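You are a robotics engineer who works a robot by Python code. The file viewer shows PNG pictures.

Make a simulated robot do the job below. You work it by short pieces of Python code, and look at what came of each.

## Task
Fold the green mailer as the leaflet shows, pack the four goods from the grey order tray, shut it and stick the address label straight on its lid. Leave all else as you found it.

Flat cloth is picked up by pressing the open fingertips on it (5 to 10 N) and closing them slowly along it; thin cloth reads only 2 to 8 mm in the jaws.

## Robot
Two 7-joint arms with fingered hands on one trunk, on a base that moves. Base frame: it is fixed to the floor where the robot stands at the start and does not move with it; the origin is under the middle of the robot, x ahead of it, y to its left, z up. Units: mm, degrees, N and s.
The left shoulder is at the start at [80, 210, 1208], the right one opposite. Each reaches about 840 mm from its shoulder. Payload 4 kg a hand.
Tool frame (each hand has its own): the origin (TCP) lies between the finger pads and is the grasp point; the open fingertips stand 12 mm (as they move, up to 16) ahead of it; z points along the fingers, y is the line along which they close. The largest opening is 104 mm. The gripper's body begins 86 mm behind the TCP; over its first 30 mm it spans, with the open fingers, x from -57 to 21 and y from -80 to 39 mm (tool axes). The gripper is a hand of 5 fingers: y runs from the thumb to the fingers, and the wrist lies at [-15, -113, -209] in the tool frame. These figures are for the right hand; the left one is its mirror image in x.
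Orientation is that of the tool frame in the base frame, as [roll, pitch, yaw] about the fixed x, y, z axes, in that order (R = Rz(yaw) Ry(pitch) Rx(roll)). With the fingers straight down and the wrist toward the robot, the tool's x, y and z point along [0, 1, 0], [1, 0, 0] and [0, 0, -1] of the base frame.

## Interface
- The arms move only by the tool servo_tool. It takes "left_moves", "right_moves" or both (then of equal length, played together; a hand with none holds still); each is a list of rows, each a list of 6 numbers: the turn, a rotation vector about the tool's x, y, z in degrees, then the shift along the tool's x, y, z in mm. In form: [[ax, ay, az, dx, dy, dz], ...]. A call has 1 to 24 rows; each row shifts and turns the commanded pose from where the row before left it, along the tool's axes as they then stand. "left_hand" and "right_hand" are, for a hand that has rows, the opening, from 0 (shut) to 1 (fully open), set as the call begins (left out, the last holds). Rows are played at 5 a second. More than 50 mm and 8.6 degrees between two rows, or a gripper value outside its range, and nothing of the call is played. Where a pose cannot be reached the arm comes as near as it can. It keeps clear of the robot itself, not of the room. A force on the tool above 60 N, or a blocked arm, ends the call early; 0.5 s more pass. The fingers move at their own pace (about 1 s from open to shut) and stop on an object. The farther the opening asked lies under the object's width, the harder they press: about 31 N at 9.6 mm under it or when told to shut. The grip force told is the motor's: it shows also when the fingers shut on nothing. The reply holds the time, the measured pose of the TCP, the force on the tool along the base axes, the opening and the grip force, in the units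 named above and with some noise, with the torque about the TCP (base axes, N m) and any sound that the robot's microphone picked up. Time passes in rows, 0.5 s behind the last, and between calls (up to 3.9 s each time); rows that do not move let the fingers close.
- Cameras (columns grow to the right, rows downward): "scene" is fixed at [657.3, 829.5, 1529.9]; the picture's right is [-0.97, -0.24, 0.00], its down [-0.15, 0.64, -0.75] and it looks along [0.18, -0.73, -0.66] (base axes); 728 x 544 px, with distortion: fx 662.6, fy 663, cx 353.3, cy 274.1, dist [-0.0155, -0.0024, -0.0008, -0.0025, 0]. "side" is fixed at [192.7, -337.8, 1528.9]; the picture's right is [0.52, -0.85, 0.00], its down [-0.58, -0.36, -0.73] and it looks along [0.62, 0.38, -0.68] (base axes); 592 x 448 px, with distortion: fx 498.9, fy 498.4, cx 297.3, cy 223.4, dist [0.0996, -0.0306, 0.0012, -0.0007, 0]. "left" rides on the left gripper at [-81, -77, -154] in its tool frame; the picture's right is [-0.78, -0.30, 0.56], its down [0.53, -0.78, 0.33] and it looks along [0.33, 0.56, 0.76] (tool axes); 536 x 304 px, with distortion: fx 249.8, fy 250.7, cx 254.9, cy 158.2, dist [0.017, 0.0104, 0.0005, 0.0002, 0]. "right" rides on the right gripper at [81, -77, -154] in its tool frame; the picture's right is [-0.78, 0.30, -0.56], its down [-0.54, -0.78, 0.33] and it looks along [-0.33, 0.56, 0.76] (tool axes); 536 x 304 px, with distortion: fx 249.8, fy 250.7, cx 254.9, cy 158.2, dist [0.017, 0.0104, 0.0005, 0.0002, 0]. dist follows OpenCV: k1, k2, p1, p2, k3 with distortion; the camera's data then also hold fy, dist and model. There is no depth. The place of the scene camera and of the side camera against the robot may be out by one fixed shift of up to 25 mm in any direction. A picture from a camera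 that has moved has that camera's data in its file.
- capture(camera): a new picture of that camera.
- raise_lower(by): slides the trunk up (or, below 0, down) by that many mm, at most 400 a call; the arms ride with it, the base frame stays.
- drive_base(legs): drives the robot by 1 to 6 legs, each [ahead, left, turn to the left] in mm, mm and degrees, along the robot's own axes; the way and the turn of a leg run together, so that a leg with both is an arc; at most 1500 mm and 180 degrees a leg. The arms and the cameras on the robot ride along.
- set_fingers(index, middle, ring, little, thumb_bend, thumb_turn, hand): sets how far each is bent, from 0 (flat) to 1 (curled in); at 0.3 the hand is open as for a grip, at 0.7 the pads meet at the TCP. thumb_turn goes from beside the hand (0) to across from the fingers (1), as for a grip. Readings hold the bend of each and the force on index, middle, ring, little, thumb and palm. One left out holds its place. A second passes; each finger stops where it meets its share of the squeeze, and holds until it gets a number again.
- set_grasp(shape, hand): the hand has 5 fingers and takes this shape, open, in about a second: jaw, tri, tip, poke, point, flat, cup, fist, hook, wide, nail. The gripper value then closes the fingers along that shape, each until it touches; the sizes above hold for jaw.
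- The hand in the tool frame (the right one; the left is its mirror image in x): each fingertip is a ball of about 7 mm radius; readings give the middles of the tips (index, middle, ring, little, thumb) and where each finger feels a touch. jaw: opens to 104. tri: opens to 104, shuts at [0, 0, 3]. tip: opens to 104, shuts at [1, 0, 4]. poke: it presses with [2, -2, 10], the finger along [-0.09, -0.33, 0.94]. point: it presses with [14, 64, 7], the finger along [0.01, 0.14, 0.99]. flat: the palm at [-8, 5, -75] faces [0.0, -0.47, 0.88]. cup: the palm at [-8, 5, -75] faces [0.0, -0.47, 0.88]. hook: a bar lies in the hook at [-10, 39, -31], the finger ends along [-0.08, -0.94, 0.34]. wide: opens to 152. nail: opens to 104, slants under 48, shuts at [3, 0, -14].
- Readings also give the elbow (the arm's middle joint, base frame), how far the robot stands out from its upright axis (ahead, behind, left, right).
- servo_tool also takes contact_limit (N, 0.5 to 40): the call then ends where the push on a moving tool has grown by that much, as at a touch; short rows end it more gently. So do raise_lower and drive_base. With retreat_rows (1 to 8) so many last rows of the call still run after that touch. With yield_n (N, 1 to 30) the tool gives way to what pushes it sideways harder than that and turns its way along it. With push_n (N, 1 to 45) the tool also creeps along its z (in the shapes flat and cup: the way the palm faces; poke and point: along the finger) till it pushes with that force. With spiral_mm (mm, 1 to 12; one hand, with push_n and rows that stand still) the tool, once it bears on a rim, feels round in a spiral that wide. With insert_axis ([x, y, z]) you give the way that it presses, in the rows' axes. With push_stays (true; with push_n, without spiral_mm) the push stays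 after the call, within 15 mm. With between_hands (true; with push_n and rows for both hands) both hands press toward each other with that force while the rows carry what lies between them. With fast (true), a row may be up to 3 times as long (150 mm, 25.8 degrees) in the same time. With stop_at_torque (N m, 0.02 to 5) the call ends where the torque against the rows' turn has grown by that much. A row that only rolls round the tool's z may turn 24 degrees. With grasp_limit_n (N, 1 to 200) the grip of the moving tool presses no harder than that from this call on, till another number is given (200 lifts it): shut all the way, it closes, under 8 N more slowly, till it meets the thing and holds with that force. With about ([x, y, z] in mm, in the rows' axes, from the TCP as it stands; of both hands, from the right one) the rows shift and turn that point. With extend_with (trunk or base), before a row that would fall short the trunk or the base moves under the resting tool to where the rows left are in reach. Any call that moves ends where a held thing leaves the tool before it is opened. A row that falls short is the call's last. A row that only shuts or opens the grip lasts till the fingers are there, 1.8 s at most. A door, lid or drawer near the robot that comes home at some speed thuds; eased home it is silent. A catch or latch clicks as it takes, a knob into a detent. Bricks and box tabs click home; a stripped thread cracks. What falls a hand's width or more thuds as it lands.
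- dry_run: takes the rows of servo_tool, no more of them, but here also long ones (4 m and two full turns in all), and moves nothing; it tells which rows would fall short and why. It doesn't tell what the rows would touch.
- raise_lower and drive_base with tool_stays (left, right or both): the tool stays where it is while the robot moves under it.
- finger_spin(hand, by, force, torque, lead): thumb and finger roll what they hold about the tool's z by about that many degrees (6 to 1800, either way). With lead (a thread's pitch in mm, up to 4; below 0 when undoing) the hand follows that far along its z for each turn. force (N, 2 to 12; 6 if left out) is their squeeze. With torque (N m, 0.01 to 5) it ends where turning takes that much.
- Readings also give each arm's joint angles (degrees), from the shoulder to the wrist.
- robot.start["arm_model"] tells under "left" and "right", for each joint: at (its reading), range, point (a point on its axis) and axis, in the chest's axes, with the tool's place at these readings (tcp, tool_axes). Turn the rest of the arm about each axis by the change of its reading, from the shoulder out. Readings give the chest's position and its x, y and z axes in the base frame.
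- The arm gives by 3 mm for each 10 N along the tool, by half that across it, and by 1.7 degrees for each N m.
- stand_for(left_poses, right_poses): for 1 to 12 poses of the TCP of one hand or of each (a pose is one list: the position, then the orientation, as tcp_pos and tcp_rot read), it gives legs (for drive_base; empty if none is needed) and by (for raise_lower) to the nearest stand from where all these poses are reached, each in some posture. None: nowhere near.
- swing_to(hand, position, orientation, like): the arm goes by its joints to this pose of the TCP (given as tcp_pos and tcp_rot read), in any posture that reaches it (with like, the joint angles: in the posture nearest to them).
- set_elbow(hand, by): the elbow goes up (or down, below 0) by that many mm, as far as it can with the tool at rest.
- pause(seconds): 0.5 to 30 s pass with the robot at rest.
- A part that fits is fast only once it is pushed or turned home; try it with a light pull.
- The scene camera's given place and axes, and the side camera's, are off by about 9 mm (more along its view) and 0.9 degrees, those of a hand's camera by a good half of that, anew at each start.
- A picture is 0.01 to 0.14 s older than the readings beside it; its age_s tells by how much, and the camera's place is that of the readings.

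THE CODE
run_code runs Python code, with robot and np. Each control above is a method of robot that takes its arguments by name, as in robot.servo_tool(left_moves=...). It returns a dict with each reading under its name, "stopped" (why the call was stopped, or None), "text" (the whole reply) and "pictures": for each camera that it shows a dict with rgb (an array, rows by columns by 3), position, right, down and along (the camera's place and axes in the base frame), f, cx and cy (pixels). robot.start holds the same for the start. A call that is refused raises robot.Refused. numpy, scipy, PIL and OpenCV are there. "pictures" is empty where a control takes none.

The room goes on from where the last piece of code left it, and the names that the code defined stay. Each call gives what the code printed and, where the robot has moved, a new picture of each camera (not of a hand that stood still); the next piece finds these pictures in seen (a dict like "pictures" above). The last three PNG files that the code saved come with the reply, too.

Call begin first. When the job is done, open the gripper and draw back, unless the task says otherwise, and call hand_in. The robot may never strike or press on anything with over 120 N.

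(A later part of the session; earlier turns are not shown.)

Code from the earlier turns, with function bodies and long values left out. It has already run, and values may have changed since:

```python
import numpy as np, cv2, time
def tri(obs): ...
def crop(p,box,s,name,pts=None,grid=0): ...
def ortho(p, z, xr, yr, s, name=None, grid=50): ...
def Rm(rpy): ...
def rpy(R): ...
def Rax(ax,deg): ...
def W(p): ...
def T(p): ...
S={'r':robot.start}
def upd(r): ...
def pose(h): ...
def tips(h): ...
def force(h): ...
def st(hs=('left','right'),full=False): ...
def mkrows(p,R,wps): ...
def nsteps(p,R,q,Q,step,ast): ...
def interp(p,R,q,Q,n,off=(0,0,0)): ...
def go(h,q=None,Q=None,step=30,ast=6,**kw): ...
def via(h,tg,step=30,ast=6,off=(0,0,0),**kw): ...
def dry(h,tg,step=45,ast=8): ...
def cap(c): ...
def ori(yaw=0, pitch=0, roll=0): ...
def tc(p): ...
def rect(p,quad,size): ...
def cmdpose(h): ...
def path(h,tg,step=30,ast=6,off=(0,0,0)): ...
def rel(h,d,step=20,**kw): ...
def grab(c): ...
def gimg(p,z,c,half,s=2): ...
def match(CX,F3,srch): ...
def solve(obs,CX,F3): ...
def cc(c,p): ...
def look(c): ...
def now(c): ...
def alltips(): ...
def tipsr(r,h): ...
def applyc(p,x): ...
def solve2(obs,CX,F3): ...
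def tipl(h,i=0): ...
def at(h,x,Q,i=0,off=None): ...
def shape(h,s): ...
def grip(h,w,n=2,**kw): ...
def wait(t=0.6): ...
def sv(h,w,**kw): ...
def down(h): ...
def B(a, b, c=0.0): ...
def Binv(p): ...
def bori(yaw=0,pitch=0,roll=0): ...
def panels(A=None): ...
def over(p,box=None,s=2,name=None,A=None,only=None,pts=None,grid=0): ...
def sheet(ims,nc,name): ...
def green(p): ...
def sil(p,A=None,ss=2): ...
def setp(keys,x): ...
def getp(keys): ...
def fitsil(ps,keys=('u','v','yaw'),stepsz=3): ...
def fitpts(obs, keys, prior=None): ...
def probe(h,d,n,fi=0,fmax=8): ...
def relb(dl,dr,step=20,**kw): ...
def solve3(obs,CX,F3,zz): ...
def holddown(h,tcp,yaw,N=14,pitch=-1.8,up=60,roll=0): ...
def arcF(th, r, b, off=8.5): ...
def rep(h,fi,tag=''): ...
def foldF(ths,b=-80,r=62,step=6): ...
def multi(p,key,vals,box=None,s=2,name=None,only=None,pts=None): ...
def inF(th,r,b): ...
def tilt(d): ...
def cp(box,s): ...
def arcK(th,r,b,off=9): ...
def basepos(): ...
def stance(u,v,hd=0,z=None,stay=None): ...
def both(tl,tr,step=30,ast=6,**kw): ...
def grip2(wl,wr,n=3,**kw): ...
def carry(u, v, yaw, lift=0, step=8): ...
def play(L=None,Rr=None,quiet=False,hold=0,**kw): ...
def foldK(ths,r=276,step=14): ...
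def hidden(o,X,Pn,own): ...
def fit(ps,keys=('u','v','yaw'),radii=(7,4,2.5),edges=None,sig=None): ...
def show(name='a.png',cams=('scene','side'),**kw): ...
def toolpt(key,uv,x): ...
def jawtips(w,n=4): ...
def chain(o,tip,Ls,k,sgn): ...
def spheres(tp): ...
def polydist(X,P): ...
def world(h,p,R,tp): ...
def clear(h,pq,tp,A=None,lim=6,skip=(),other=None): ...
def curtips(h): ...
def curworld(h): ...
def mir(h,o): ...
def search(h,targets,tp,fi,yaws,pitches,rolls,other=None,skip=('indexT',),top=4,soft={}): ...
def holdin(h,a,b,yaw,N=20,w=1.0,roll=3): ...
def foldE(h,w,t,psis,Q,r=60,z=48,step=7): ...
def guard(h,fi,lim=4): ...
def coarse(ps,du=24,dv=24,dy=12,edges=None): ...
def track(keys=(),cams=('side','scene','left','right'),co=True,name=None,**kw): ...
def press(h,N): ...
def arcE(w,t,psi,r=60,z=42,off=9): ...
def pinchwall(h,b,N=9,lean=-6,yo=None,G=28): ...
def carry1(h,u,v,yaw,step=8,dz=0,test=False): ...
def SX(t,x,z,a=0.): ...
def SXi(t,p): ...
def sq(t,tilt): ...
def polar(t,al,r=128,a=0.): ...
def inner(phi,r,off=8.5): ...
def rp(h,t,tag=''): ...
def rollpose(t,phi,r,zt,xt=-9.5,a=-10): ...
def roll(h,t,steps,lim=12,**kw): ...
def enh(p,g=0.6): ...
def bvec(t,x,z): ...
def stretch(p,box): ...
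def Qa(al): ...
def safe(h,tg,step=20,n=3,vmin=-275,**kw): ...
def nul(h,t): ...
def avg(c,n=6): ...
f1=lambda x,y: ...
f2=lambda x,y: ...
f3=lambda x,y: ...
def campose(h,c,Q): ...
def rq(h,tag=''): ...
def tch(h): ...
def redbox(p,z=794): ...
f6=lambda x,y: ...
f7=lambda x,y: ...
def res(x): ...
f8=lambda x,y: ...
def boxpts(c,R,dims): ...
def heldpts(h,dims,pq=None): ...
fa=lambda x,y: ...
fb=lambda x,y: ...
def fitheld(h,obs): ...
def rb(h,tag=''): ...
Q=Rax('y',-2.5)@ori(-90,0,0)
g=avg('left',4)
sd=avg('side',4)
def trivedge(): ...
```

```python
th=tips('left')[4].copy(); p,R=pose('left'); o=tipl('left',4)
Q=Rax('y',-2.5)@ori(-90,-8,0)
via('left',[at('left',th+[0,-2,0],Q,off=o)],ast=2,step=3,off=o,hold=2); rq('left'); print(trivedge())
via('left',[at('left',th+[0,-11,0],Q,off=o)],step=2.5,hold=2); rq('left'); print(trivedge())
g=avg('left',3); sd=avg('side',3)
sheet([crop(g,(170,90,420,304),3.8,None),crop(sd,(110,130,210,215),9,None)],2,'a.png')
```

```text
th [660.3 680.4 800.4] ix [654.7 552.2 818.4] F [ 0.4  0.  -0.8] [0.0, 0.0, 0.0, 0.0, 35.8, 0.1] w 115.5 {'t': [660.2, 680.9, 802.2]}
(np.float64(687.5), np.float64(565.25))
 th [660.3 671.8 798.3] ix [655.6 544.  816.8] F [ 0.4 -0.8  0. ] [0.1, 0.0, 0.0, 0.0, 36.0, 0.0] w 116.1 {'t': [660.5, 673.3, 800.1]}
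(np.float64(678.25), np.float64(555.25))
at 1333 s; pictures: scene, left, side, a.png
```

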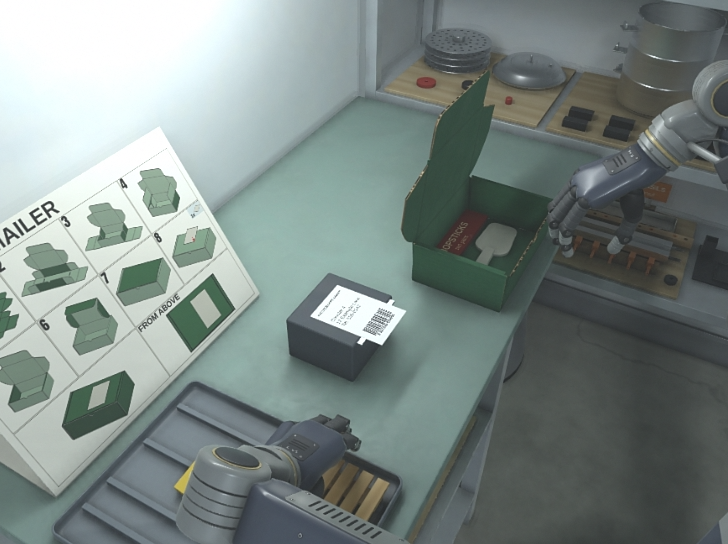

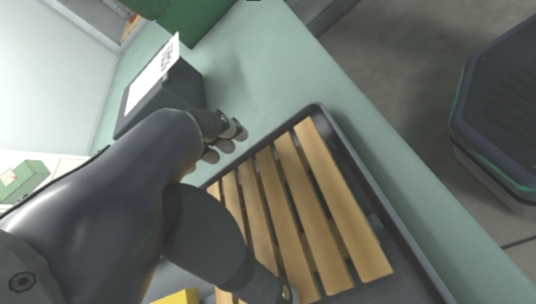

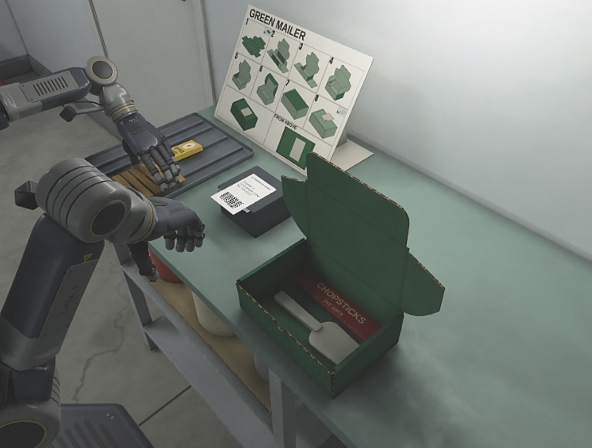

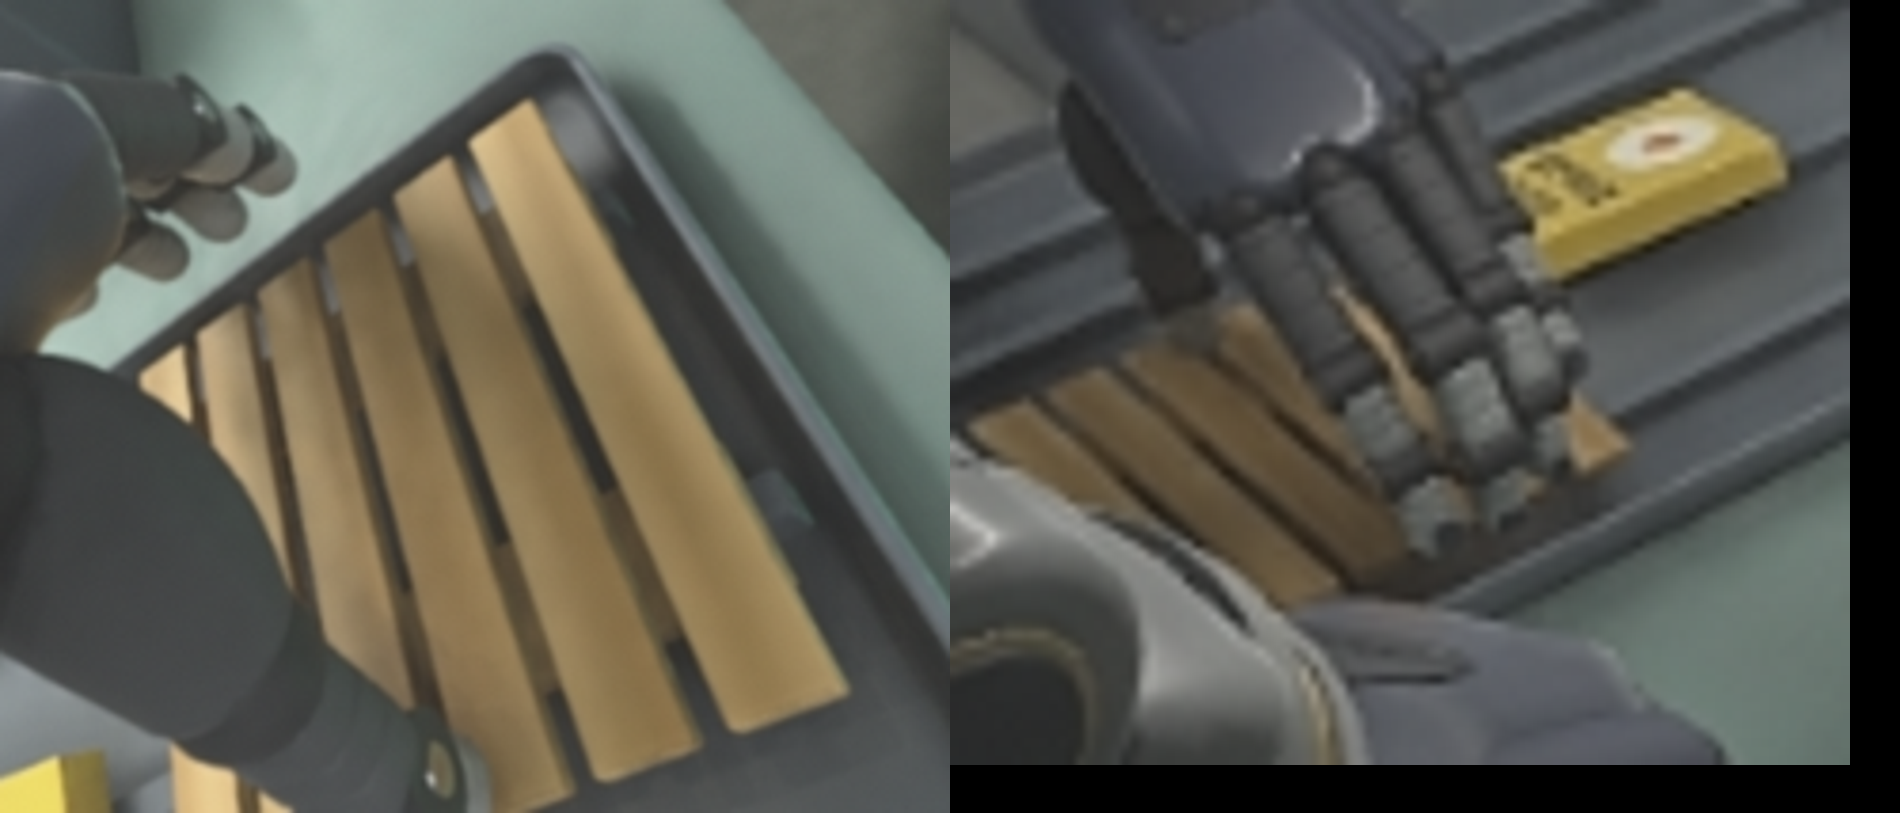

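```python
TH0=np.array([660.3,674.5,798.6])
for w in np.arange(0.70,0.10,-0.055):
    D=15+152*w; tl=max(8,np.degrees(np.arcsin(13/D))); Q=Rax('y',-1.0)@ori(-90,-tl,0)
    o=tipl('left',4).copy(); o[1]=-(7.5+76*w)
    via('left',[at('left',TH0,Q,off=o)],ast=4,step=8,hold=1,left_hand=float(w)); rq('left',round(w,2))
    if max(S['r']['left_finger forces'][:4])>5 or np.linalg.norm(force('left'))>8: break
print(tips('left'),trivedge())
```

```text
0.7 th [661.7 644.6 798.3] ix [656.8 566.3 807.9] F [-0.9 -0.4  2.9] [0.0, 0.0, 0.0, 0.0, 23.3, 0.0] w 88.5 {'t': [660.4, 645.8, 798.6]}
0.64 th [660.2 680.1 801.2] ix [653.5 564.  814.1] F [-0.2  0.7 -0.6] [0.0, 0.0, 0.0, 0.1, 21.8, 0.0] w 104.0 {'t': [659.3, 680.4, 802.0]}
0.59 th [661.  644.3 798.7] ix [656.7 582.1 805. ] F [-0.4  1.5  0. ] [0.7, 0.0, 0.1, 0.0, 28.7, 0.0] w 53.3 {'i': [656.1, 582.1, 799.4], 't': [661.2, 645.5, 800.4]}
0.53 th [661.6 666.  801. ] ix [655.2 579.9 812. ] F [ 1.4 -1.6 -0.2] [0.0, 0.0, 0.0, 0.0, 21.8, 0.0] w 77.8 {'t': [661.3, 668.5, 802.7]}
0.48 th [657.6 664.4 800.6] ix [652.2 606.9 809.4] F [-0.1  1.5 -0.3] [0.0, 0.1, 0.0, 0.1, 21.3, 0.1] w 65.3 {'t': [657.7, 666.5, 801.4]}
0.42 th [661.9 679.3 800.4] ix [656.1 594.6 810.6] F [-0.  -1.1  0.3] [0.1, 0.0, 0.0, 0.1, 18.0, 0.1] w 68.3 {'t': [662.8, 679.4, 800.8]}
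0.37 th [660.9 670.6 798.7] ix [653.7 609.8 807.6] F [-0.3 -1.1  4.8] [0.0, 0.0, 0.0, 0.0, 23.0, 0.0] w 48.9 {'t': [659.8, 670.4, 798.1]}
0.31 th [658.5 671.9 799.6] ix [651.4 610.9 811.2] F [ 0.7 -1.4  2. ] [0.1, 0.0, 0.0, 0.0, 19.8, 0.0] w 46.8 {'t': [658.6, 673.1, 800.2]}
0.26 th [659.2 666.4 798.6] ix [654.5 626.2 807.8] F [-1.5 -0.1  1.3] [0.1, 0.0, 0.0, 0.1, 23.5, 0.1] w 34.6 {'t': [660.8, 667.7, 799.3]}
0.2 th [661.8 675.8 800.6] ix [655.8 630.3 812.4] F [-0.6 -0.1 -0.1] [0.0, 0.0, 0.1, 0.0, 19.0, 0.1] w 31.0 {'t': [663.4, 676.4, 802.3]}
0.15 th [659.  665.5 807.1] ix [654.4 644.9 810.4] F [0.7 0.3 1.4] [5.4, 2.0, 0.0, 0.0, 25.6, 0.0] w 17.7 {'i': [651.0, 642.8, 802.9], 'm': [666.9, 645.7, 803.6], 't': [659.7, 666.1, 805.9]}
[[654.4 644.9 810.4]
 [670.8 645.9 811.8]
 [687.4 641.5 816.6]
 [702.9 643.1 828.9]
 [659.  665.5 807.1]] (np.float64(663.0), np.float64(563.5))
at 1344 s; pictures: scene, left, side
```

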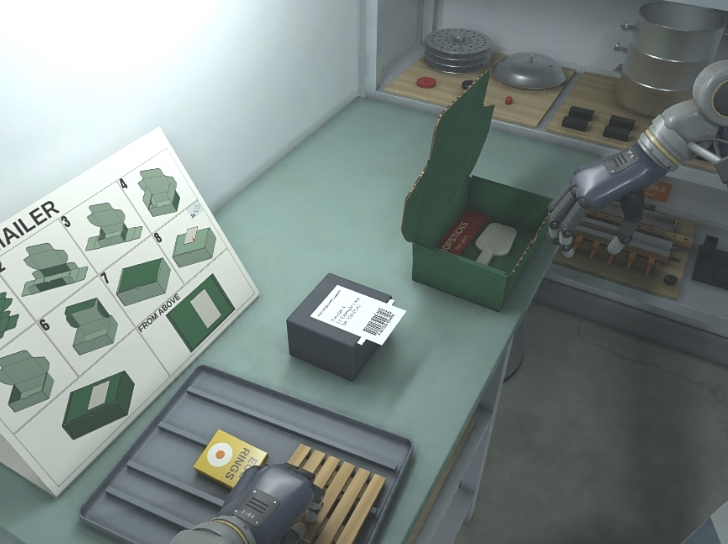

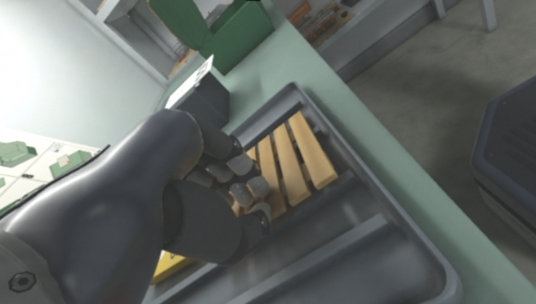

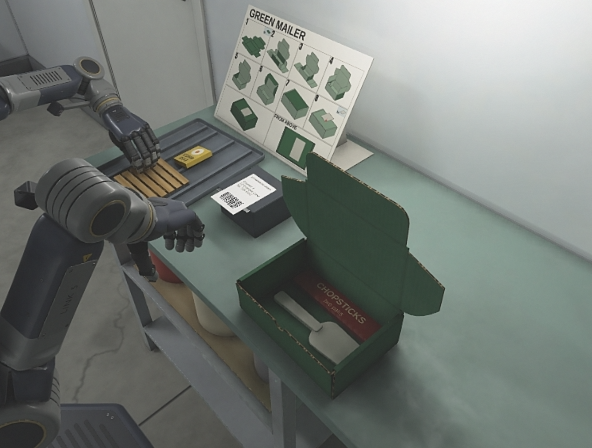

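```python
wait(1.0); rq('left'); print(S['r']['left_bend']); st('left',True)
g=avg('left',3); sc=avg('scene',3)
sheet([crop(g,(170,60,470,304),3,None),ortho(sc,793.5,(560,940),(480,820),2.4,grid=20)],2,'a.png')
ortho(g,800,(580,760),(500,720),4.5,'b.png',grid=20)
```

```text
th [659.1 672.4 801.2] ix [653.6 638.8 812.6] F [-0.4 -3.5  5.8] [0.0, 0.1, 0.0, 0.0, 28.8, 0.0] w 23.4 {'t': [660.7, 672.9, 801.3]}
[0.61, 0.62, 0.61, 0.61, 0.62, 1.0]
L p [659.6 657.1 809.8] rot [  1.3 -20.4 -90.5] F [-0.4 -3.5  5.8] w 23.4 ff [0.0, 0.1, 0.0, 0.0, 28.8, 0.0]
   j [38.8, 47.1, -41.3, 39.4, 84.9, -95.4, -107.2] elbow [ 378.   776.  1001.9] 
   tips [[653.6, 638.8, 812.6], [670.5, 638.1, 813.8], [686.7, 639.7, 817.3], [702.2, 641.1, 829.6], [659.1, 672.4, 801.2]]
at 1345 s; pictures: scene, left, side, a.png, b.png
```

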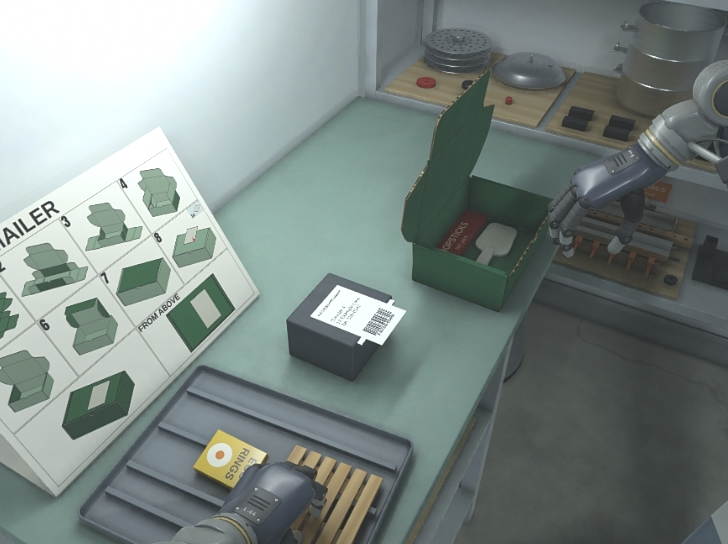

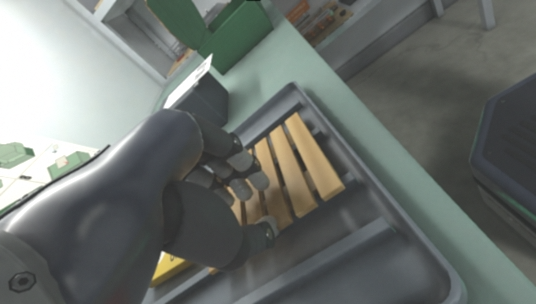

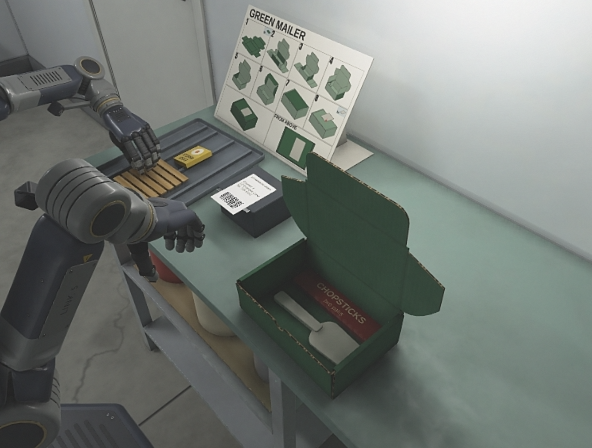

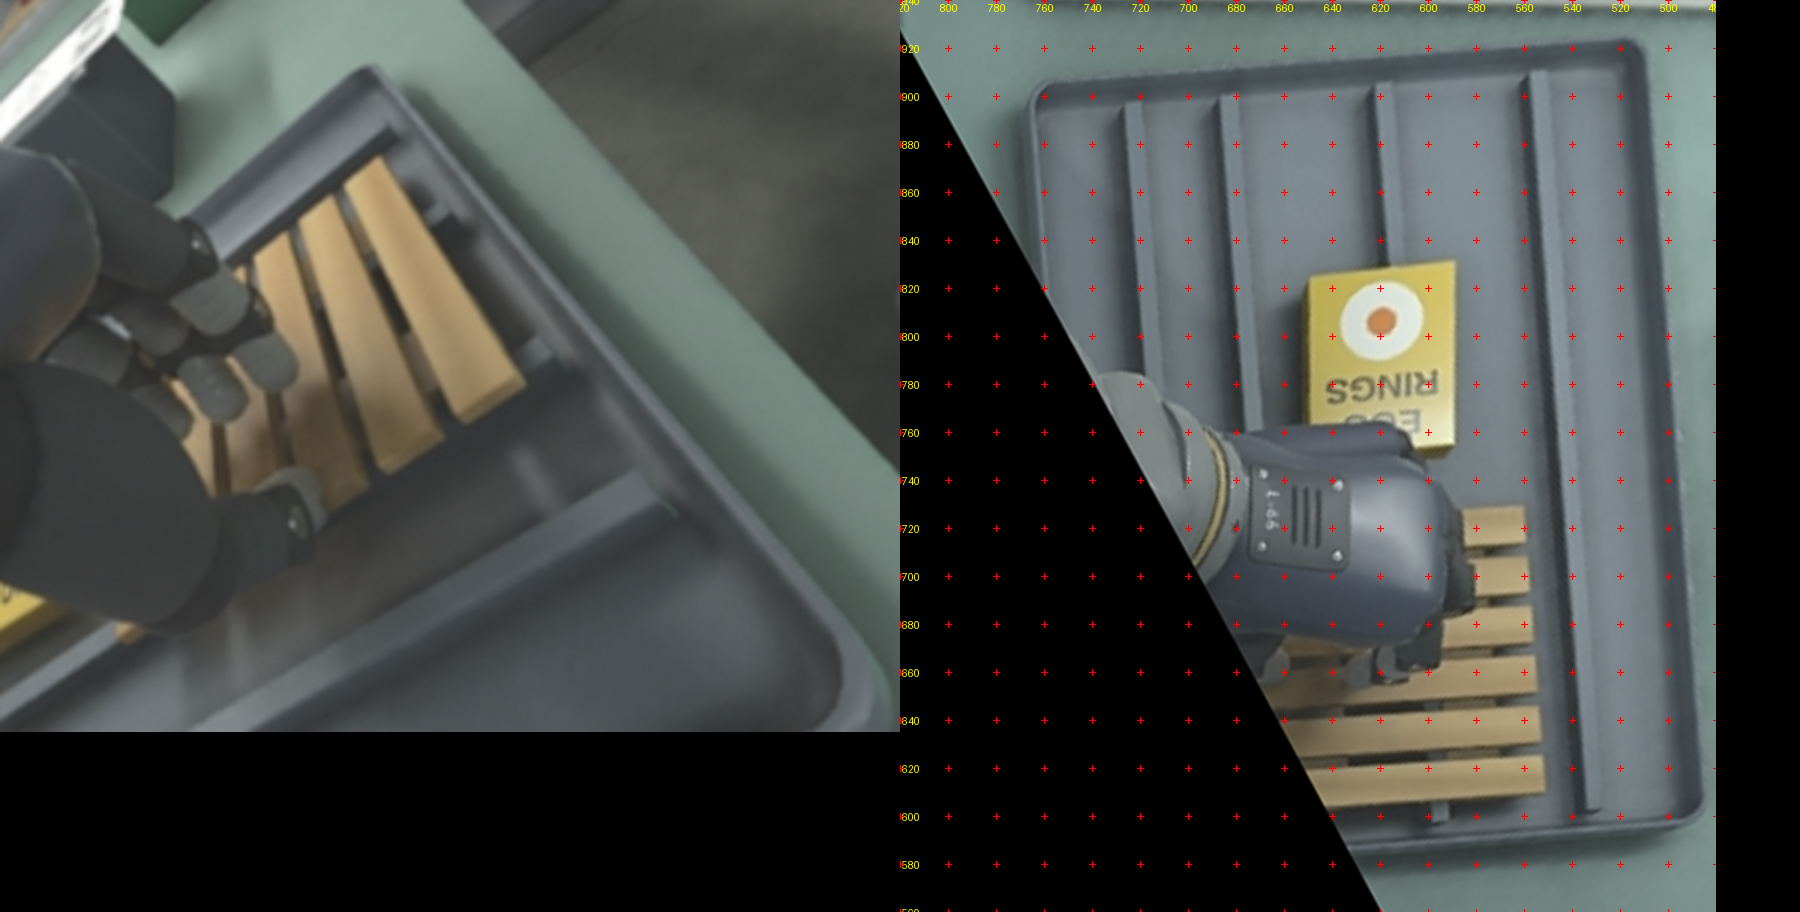

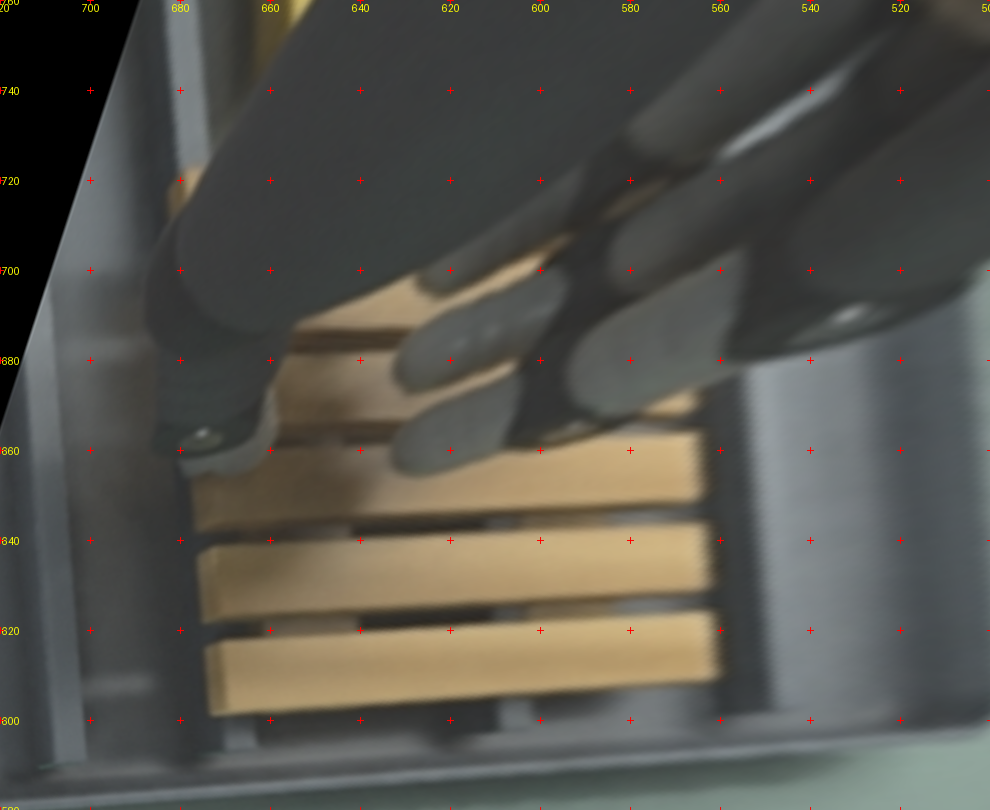

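```python
o=tipl('left',4); th=tips('left')[4].copy()
for tl in (-15,-10,-6):
    Q=Rax('y',1.0)@ori(-90,tl,0)
    via('left',[at('left',th+[0,0,0.5],Q,off=o)],ast=3,step=3,off=o,hold=1); rq('left',tl)
    if sum(S['r']['left_finger forces'][:3])>3: break
of=(tipl('left',0)+tipl('left',1))/2
for t2 in np.arange(tl+4,16,4):
    Q=Rax('y',1.0)@ori(-90,t2,0); p,R=cmdpose('left')
    via('left',[at('left',p+R@of,Q,off=of)],ast=2,step=3,off=of,hold=2,push_n=12); rq('left',t2)
    if S['r']['left_finger forces'][4]<2 or sum(S['r']['left_finger forces'][:4])>55: break
```

```text
stopped: stopped in row 1 (left hand): the held thing left the tool; the commanded pose is now the measured one
-15 th [660.7 675.1 800.6] ix [654.4 637.  813.9] F [-0.1 -3.5  4.1] [0.0, 0.0, 0.0, 0.0, 24.6, 0.0] w 25.1 {'t': [661.1, 675.6, 800.7]}
-10 th [661.9 676.4 800.2] ix [654.6 638.1 807.4] F [ 0.8 -1.9  4.3] [0.2, 6.0, 0.1, 0.0, 28.2, 0.1] w 23.2 {'i': [649.8, 635.6, 799.9], 'm': [672.5, 638.8, 799.3], 't': [661.8, 679.0, 800.2]}
-6 th [659.8 675.7 805.4] ix [654.  637.4 810.5] F [ 0.5  0.  14.1] [9.7, 15.8, 0.0, 0.1, 35.6, 0.0] w 22.0 {'i': [649.3, 635.4, 803.3], 'm': [671.0, 638.4, 802.8], 't': [662.3, 679.3, 805.5]}
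-2 th [661.2 675.  811.7] ix [654.4 635.2 812.3] F [-1.2 -3.5 13.2] [7.3, 26.7, 0.0, 0.0, 43.5, 0.0] w 22.6 {'i': [650.1, 634.0, 804.6], 'm': [669.5, 636.7, 805.8], 't': [663.6, 677.9, 810.7]}
2 th [661.8 673.3 817.4] ix [655.3 633.6 814.8] F [-0.7 -4.  16.1] [10.6, 33.3, 0.0, 0.0, 51.7, 0.1] w 23.3 {'i': [650.3, 633.1, 808.2], 'm': [670.2, 637.0, 809.0], 't': [663.8, 678.3, 816.7]}
6 th [661.5 671.  826.4] ix [654.6 631.5 821.1] F [ 0.5 -2.6 13.5] [8.6, 30.9, 0.1, 0.1, 49.0, 0.0] w 23.8 {'i': [652.4, 632.2, 814.2], 'm': [669.4, 635.3, 815.3], 't': [664.0, 675.0, 826.1]}
10 th [662.5 670.3 835.8] ix [655.8 632.2 827. ] F [ 0.1 -3.3 17.3] [14.6, 29.0, 0.0, 0.0, 51.3, 0.0] w 22.2 {'i': [651.9, 632.5, 820.6], 'm': [670.2, 635.0, 819.5], 't': [664.9, 674.5, 834.8]}
14 th [662.5 666.7 844. ] ix [655.9 630.5 833. ] F [ 1.7 -2.3 14.8] [10.7, 31.2, 0.1, 0.0, 50.4, 0.1] w 22.9 {'i': [652.4, 631.2, 825.3], 'm': [669.6, 632.6, 826.0], 't': [667.0, 671.7, 844.2]}
at 1356 s; pictures: scene, left, side
```

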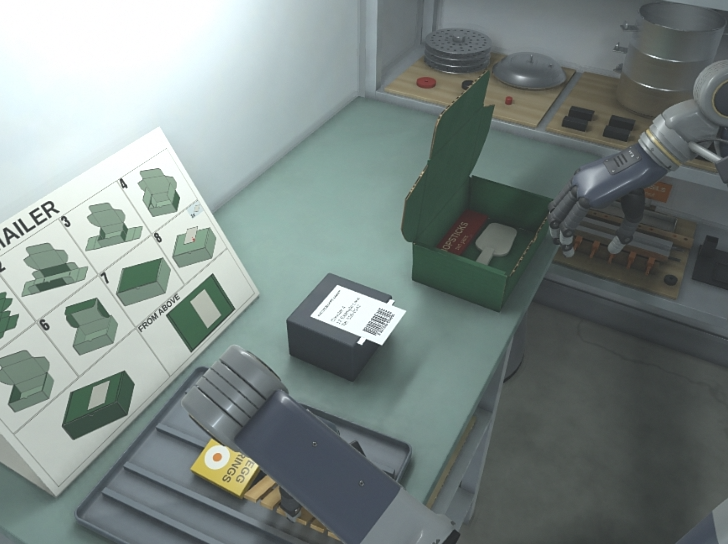

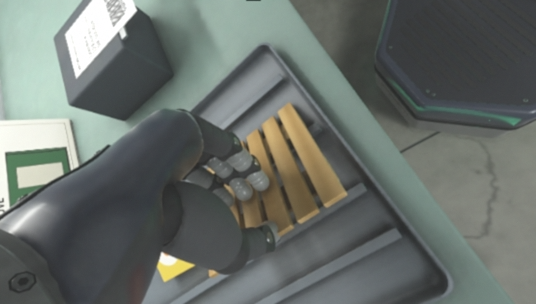

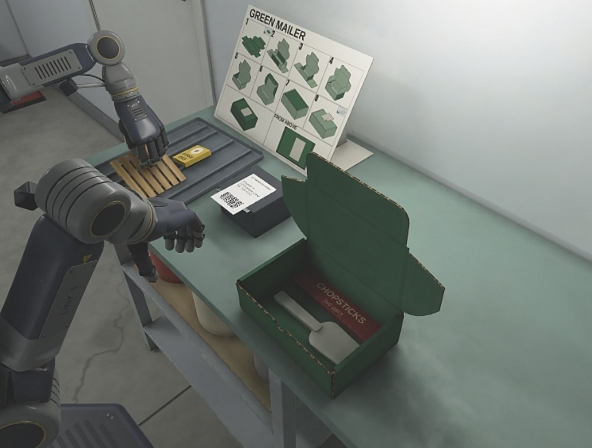

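```python
for t2 in (10,6,2,-2,-4):
    Q=Rax('y',0)@ori(-90,t2,0); p,R=cmdpose('left')
    via('left',[at('left',p+R@of,Q,off=of)],ast=2,step=3,off=of,hold=3,push_n=12); rq('left',t2)
rel('left',(0,0,-0.01),hold=7,push_n=14,left_hand=0.24); rq('left','open'); print(S['r']['left_bend'])
```

```text
10 th [661.5 667.9 841.3] ix [655.1 633.3 833.1] F [ 0.5  0.8 10.6] [9.0, 18.3, 0.1, 0.0, 41.5, 0.1] w 20.5 {'i': [652.3, 634.5, 825.2], 'm': [667.9, 633.8, 824.2], 't': [664.5, 670.7, 842.5]}
6 th [659.4 670.9 830.7] ix [654.2 634.5 825.7] F [-0.1 -0.9  8.5] [15.0, 10.4, 0.1, 0.0, 42.5, 0.1] w 21.0 {'i': [651.1, 635.2, 816.8], 'm': [667.5, 637.9, 819.2], 't': [662.7, 672.4, 830.7]}
2 th [660.9 670.4 822.6] ix [655.2 635.5 820.8] F [-0.   0.5  9.9] [16.8, 8.8, 0.0, 0.0, 42.0, 0.0] w 21.9 {'i': [651.5, 634.9, 812.4], 'm': [669.2, 640.0, 814.9], 't': [663.7, 673.5, 822.3]}
-2 th [660. 672. 813.] ix [653.5 633.  814. ] F [ 1.  -0.8  8. ] [9.6, 9.4, 0.1, 0.1, 37.7, 0.0] w 23.1 {'i': [650.8, 631.1, 805.0], 'm': [667.5, 637.1, 807.3], 't': [662.5, 674.9, 813.6]}
-4 th [661.1 672.7 808. ] ix [653.3 635.4 811.1] F [ 0.1  1.2 10.6] [7.0, 14.5, 0.0, 0.0, 40.0, 0.0] w 21.8 {'i': [651.0, 633.6, 803.3], 'm': [668.7, 631.7, 802.4], 't': [662.5, 675.3, 808.2]}
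open th [659.4 674.9 805.5] ix [655.5 625.8 807.8] F [ 1.9 -2.  14.9] [18.2, 2.8, 0.1, 0.0, 33.9, 0.0] w 36.2 {'i': [650.8, 624.5, 801.2], 'm': [669.1, 625.5, 800.8], 't': [661.7, 677.5, 806.2]}
[0.57, 0.55, 0.56, 0.56, 0.57, 1.0]
at 1366 s; pictures: scene, left, side
```

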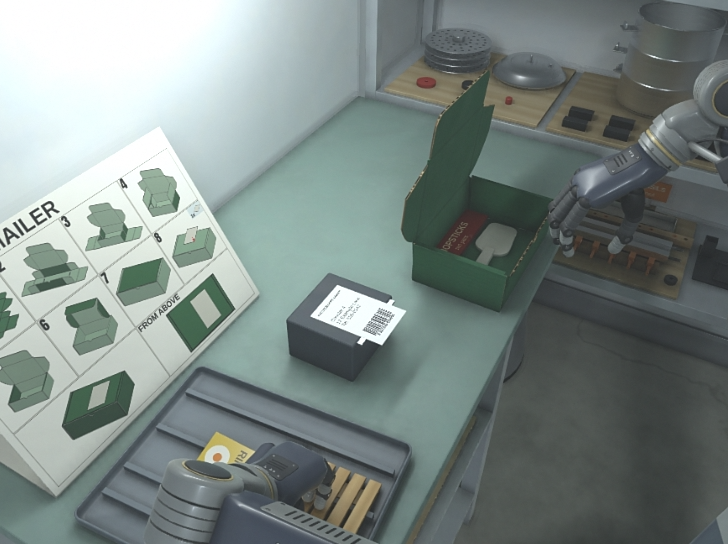

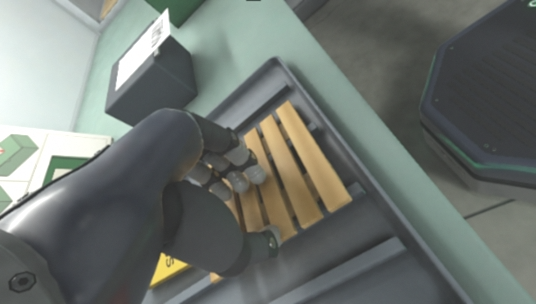

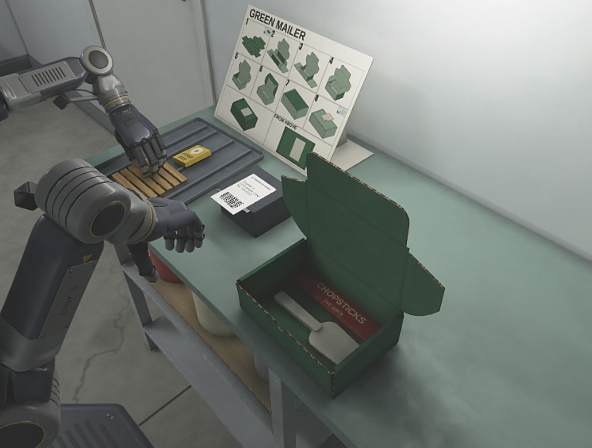

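```python
o=tipl('left',4); th=tips('left')[4].copy()
Q=ori(-90,-22,0)
via('left',[at('left',[th[0],th[1]-1,802],Q,off=o)],ast=3,step=3,off=o,hold=2); rq('left','lifted')
for bd in (0.65,0.73):
    r=upd(robot.set_fingers(hand='left',index=bd,middle=bd,ring=bd,little=bd)); rq('left',bd); print(r['left_bend'],r['stopped'])
print(tips('left'))
```

```text
lifted th [659.7 677.6 800. ] ix [654.4 628.6 816.4] F [-1.1 -1.7  3.2] [0.0, 0.0, 0.0, 0.0, 31.1, 0.0] w 34.4 {'t': [661.8, 678.5, 798.8]}
0.65 th [659.6 677.5 799.8] ix [654.4 639.6 813. ] F [-0.9 -1.7  3.7] [0.0, 0.0, 0.0, 0.2, 30.1, 0.1] w 24.6 {'t': [660.3, 677.8, 799.0]}
[0.64, 0.65, 0.65, 0.65, 0.57, 1.0] None
0.73 th [660.4 677.  799.3] ix [654.1 653.8 811.4] F [-1.3 -1.3  3.2] [0.0, 0.0, 0.0, 0.0, 28.9, 0.1] w 11.2 {'t': [659.6, 677.0, 800.4]}
[0.73, 0.73, 0.73, 0.73, 0.58, 1.0] None
[[654.1 653.8 811.4]
 [671.5 653.2 814.3]
 [686.6 655.4 816.5]
 [700.  656.  827.4]
 [660.4 677.  799.3]]
at 1370 s; pictures: scene, left, side
```

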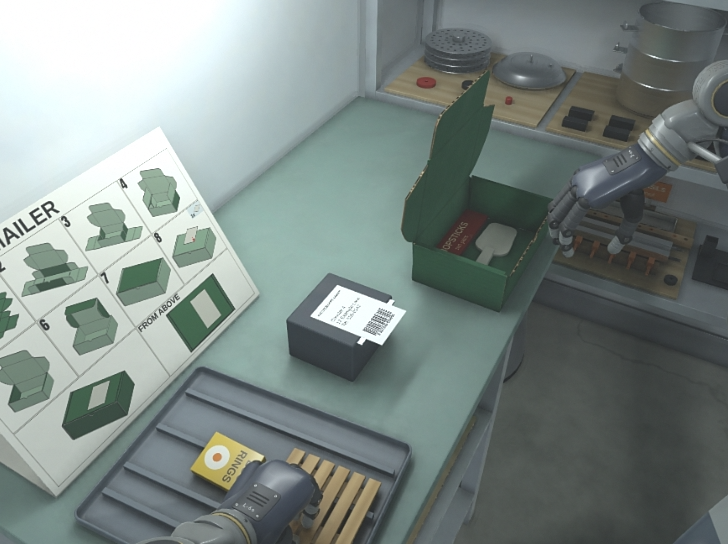

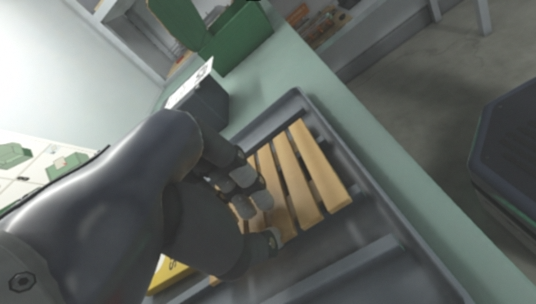

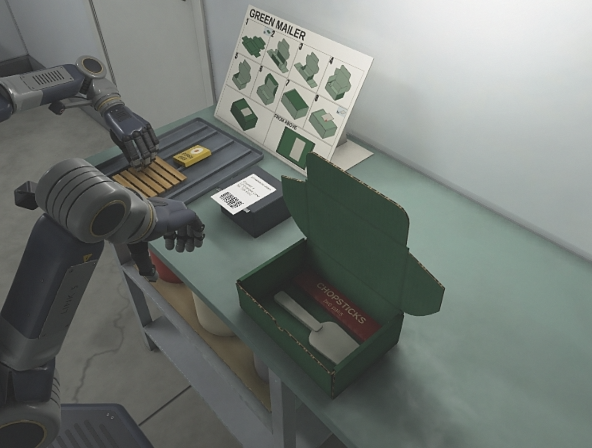

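```python
o=tipl('left',4); th=tips('left')[4].copy()
for tl in (-18,-14,-10,-6):
    Q=Rax('y',2.0)@ori(-90,tl,0)
    via('left',[at('left',th+[0,0,0.8],Q,off=o)],ast=3,step=3,off=o,hold=1,quiet=True); rq('left',tl)
    if sum(S['r']['left_finger forces'][:3])>3: break
of=(tipl('left',0)+tipl('left',1))/2
for t2 in np.arange(tl+4,14,4):
    Q=Rax('y',2.0)@ori(-90,t2,0); p,R=cmdpose('left')
    via('left',[at('left',p+R@of,Q,off=of)],ast=2,step=3,off=of,hold=3,push_n=14); rq('left',t2)
    if S['r']['left_finger forces'][4]<2 or sum(S['r']['left_finger forces'][:4])>70 or tips('left')[4][2]>822: break
```

```text
-18 th [662.1 677.5 800.6] ix [655.3 653.3 811.5] F [-0.1 -0.3 -0.1] [0.1, 0.0, 0.0, 0.0, 26.6, 0.0] w 12.9 {'t': [661.8, 680.0, 800.5]}
-14 th [661.3 679.7 799.4] ix [654.3 652.7 809.5] F [ 0.3 -0.6  0. ] [0.0, 0.0, 0.1, 0.1, 28.1, 0.0] w 13.2 {'t': [661.6, 679.8, 799.4]}
-10 th [664.1 678.7 800.6] ix [657.3 651.8 809.3] F [ 0.1 -1.9  0.7] [0.0, 0.1, 0.1, 0.0, 29.3, 0.1] w 13.7 {'t': [666.4, 681.4, 800.6]}
-6 th [659.7 679.5 803.4] ix [653.2 651.7 810.2] F [ 1.7 -1.2  5.7] [14.6, 0.1, 0.0, 0.1, 37.7, 0.0] w 14.1 {'i': [649.8, 651.8, 801.8], 't': [661.4, 680.8, 803.6]}
-2 th [659.2 678.1 800.9] ix [652.4 649.7 809.5] F [-1.3 -4.2 13.9] [22.8, 11.8, 0.0, 0.0, 50.2, 0.1] w 14.8 {'i': [649.4, 651.5, 801.8], 'm': [670.6, 650.8, 802.5], 't': [661.6, 681.9, 802.2]}
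2 th [658.6 680.8 803.4] ix [652.8 652.1 812.3] F [-0.1 -4.3 11.9] [21.7, 12.1, 0.0, 0.0, 51.4, 0.0] w 14.2 {'i': [650.8, 655.0, 804.0], 'm': [669.7, 652.7, 803.5], 't': [661.6, 683.7, 804.2]}
6 th [660.4 682.2 805.6] ix [654.8 657.5 813.6] F [ 1.4 -3.4  7.8] [10.2, 8.5, 10.6, 0.0, 50.0, 0.0] w 11.1 {'i': [651.9, 661.5, 806.6], 'm': [667.1, 657.2, 804.9], 'r': [689.2, 654.8, 806.4], 't': [662.4, 685.1, 805.7]}
10 th [658.9 681.8 804.4] ix [655.2 655.4 811.5] F [ 0.5  2.5 12. ] [15.3, 13.9, 9.2, 0.1, 60.1, 0.0] w 11.2 {'i': [651.2, 660.2, 805.5], 'm': [667.9, 650.0, 803.9], 'r': [686.2, 659.4, 804.6], 't': [660.9, 684.2, 805.4]}
at 1380 s; pictures: scene, left, side
```

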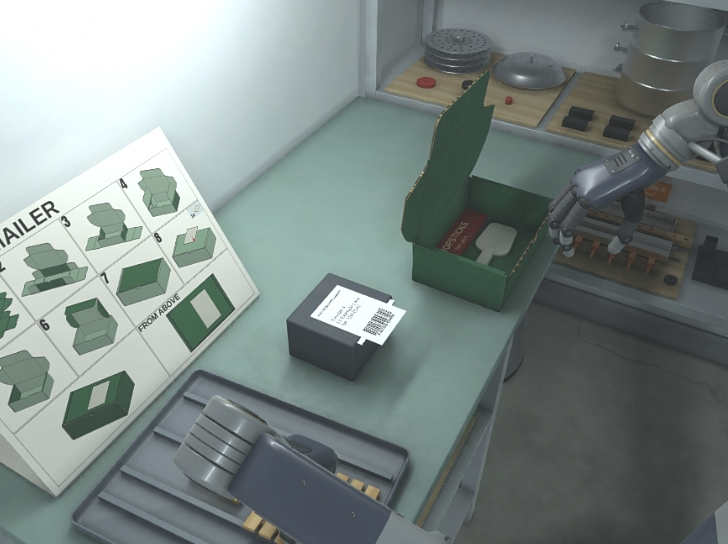

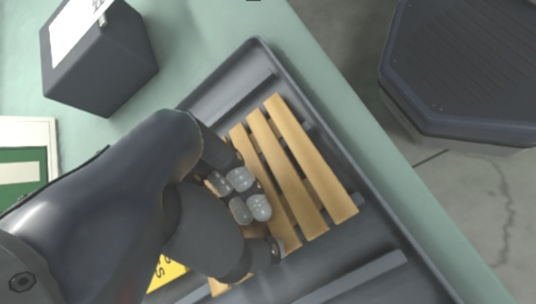

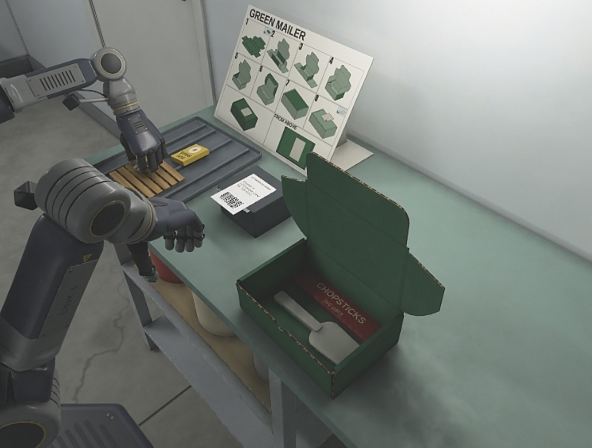

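```python
o=tipl('left',4); th=tips('left')[4].copy()
Q=ori(-90,-28,0)
via('left',[at('left',[th[0],th[1]-2,803],Q,off=o)],ast=3,step=3,off=o,hold=2,quiet=True); rq('left','back')
if S['r']['stopped']: via('left',[at('left',[th[0],th[1]-2,803],Q,off=o)],ast=3,step=3,off=o,hold=2,quiet=True); rq('left','back')
r=upd(robot.set_fingers(hand='left',index=0.3,middle=0.3,ring=0.3,little=0.3)); rq('left','fingers')
g=avg('left',3); sc=avg('scene',3); sd=avg('side',3)
sheet([crop(g,(170,60,470,304),3,None),ortho(sc,793.5,(560,940),(480,820),2.4,grid=20)],2,'a.png')
sheet([ortho(g,797,(580,760),(520,720),4.5,grid=20),ortho(sd,797,(580,760),(520,720),4.5,grid=20)],2,'b.png')
```

```text
back th [660.8 681.9 803.3] ix [655.  651.4 813.1] F [-0.1 -0.9 -1.1] [0.0, 0.0, 0.0, 0.0, 33.4, 0.1] w 17.2 {'t': [661.2, 681.5, 805.2]}
back th [659.7 677.8 803.1] ix [653.6 651.  820.5] F [ 0.7  0.5 -0.7] [0.0, 0.0, 0.0, 0.1, 33.4, 0.0] w 17.4 {'t': [660.5, 678.0, 804.5]}
fingers th [659.5 677.9 803. ] ix [653.2 602.8 841.2] F [ 0.2  0.1 -0.1] [0.1, 0.0, 0.0, 0.0, 33.5, 0.0] w 69.7 {'t': [660.9, 678.8, 804.5]}
at 1385 s; pictures: scene, left, side, a.png, b.png
```

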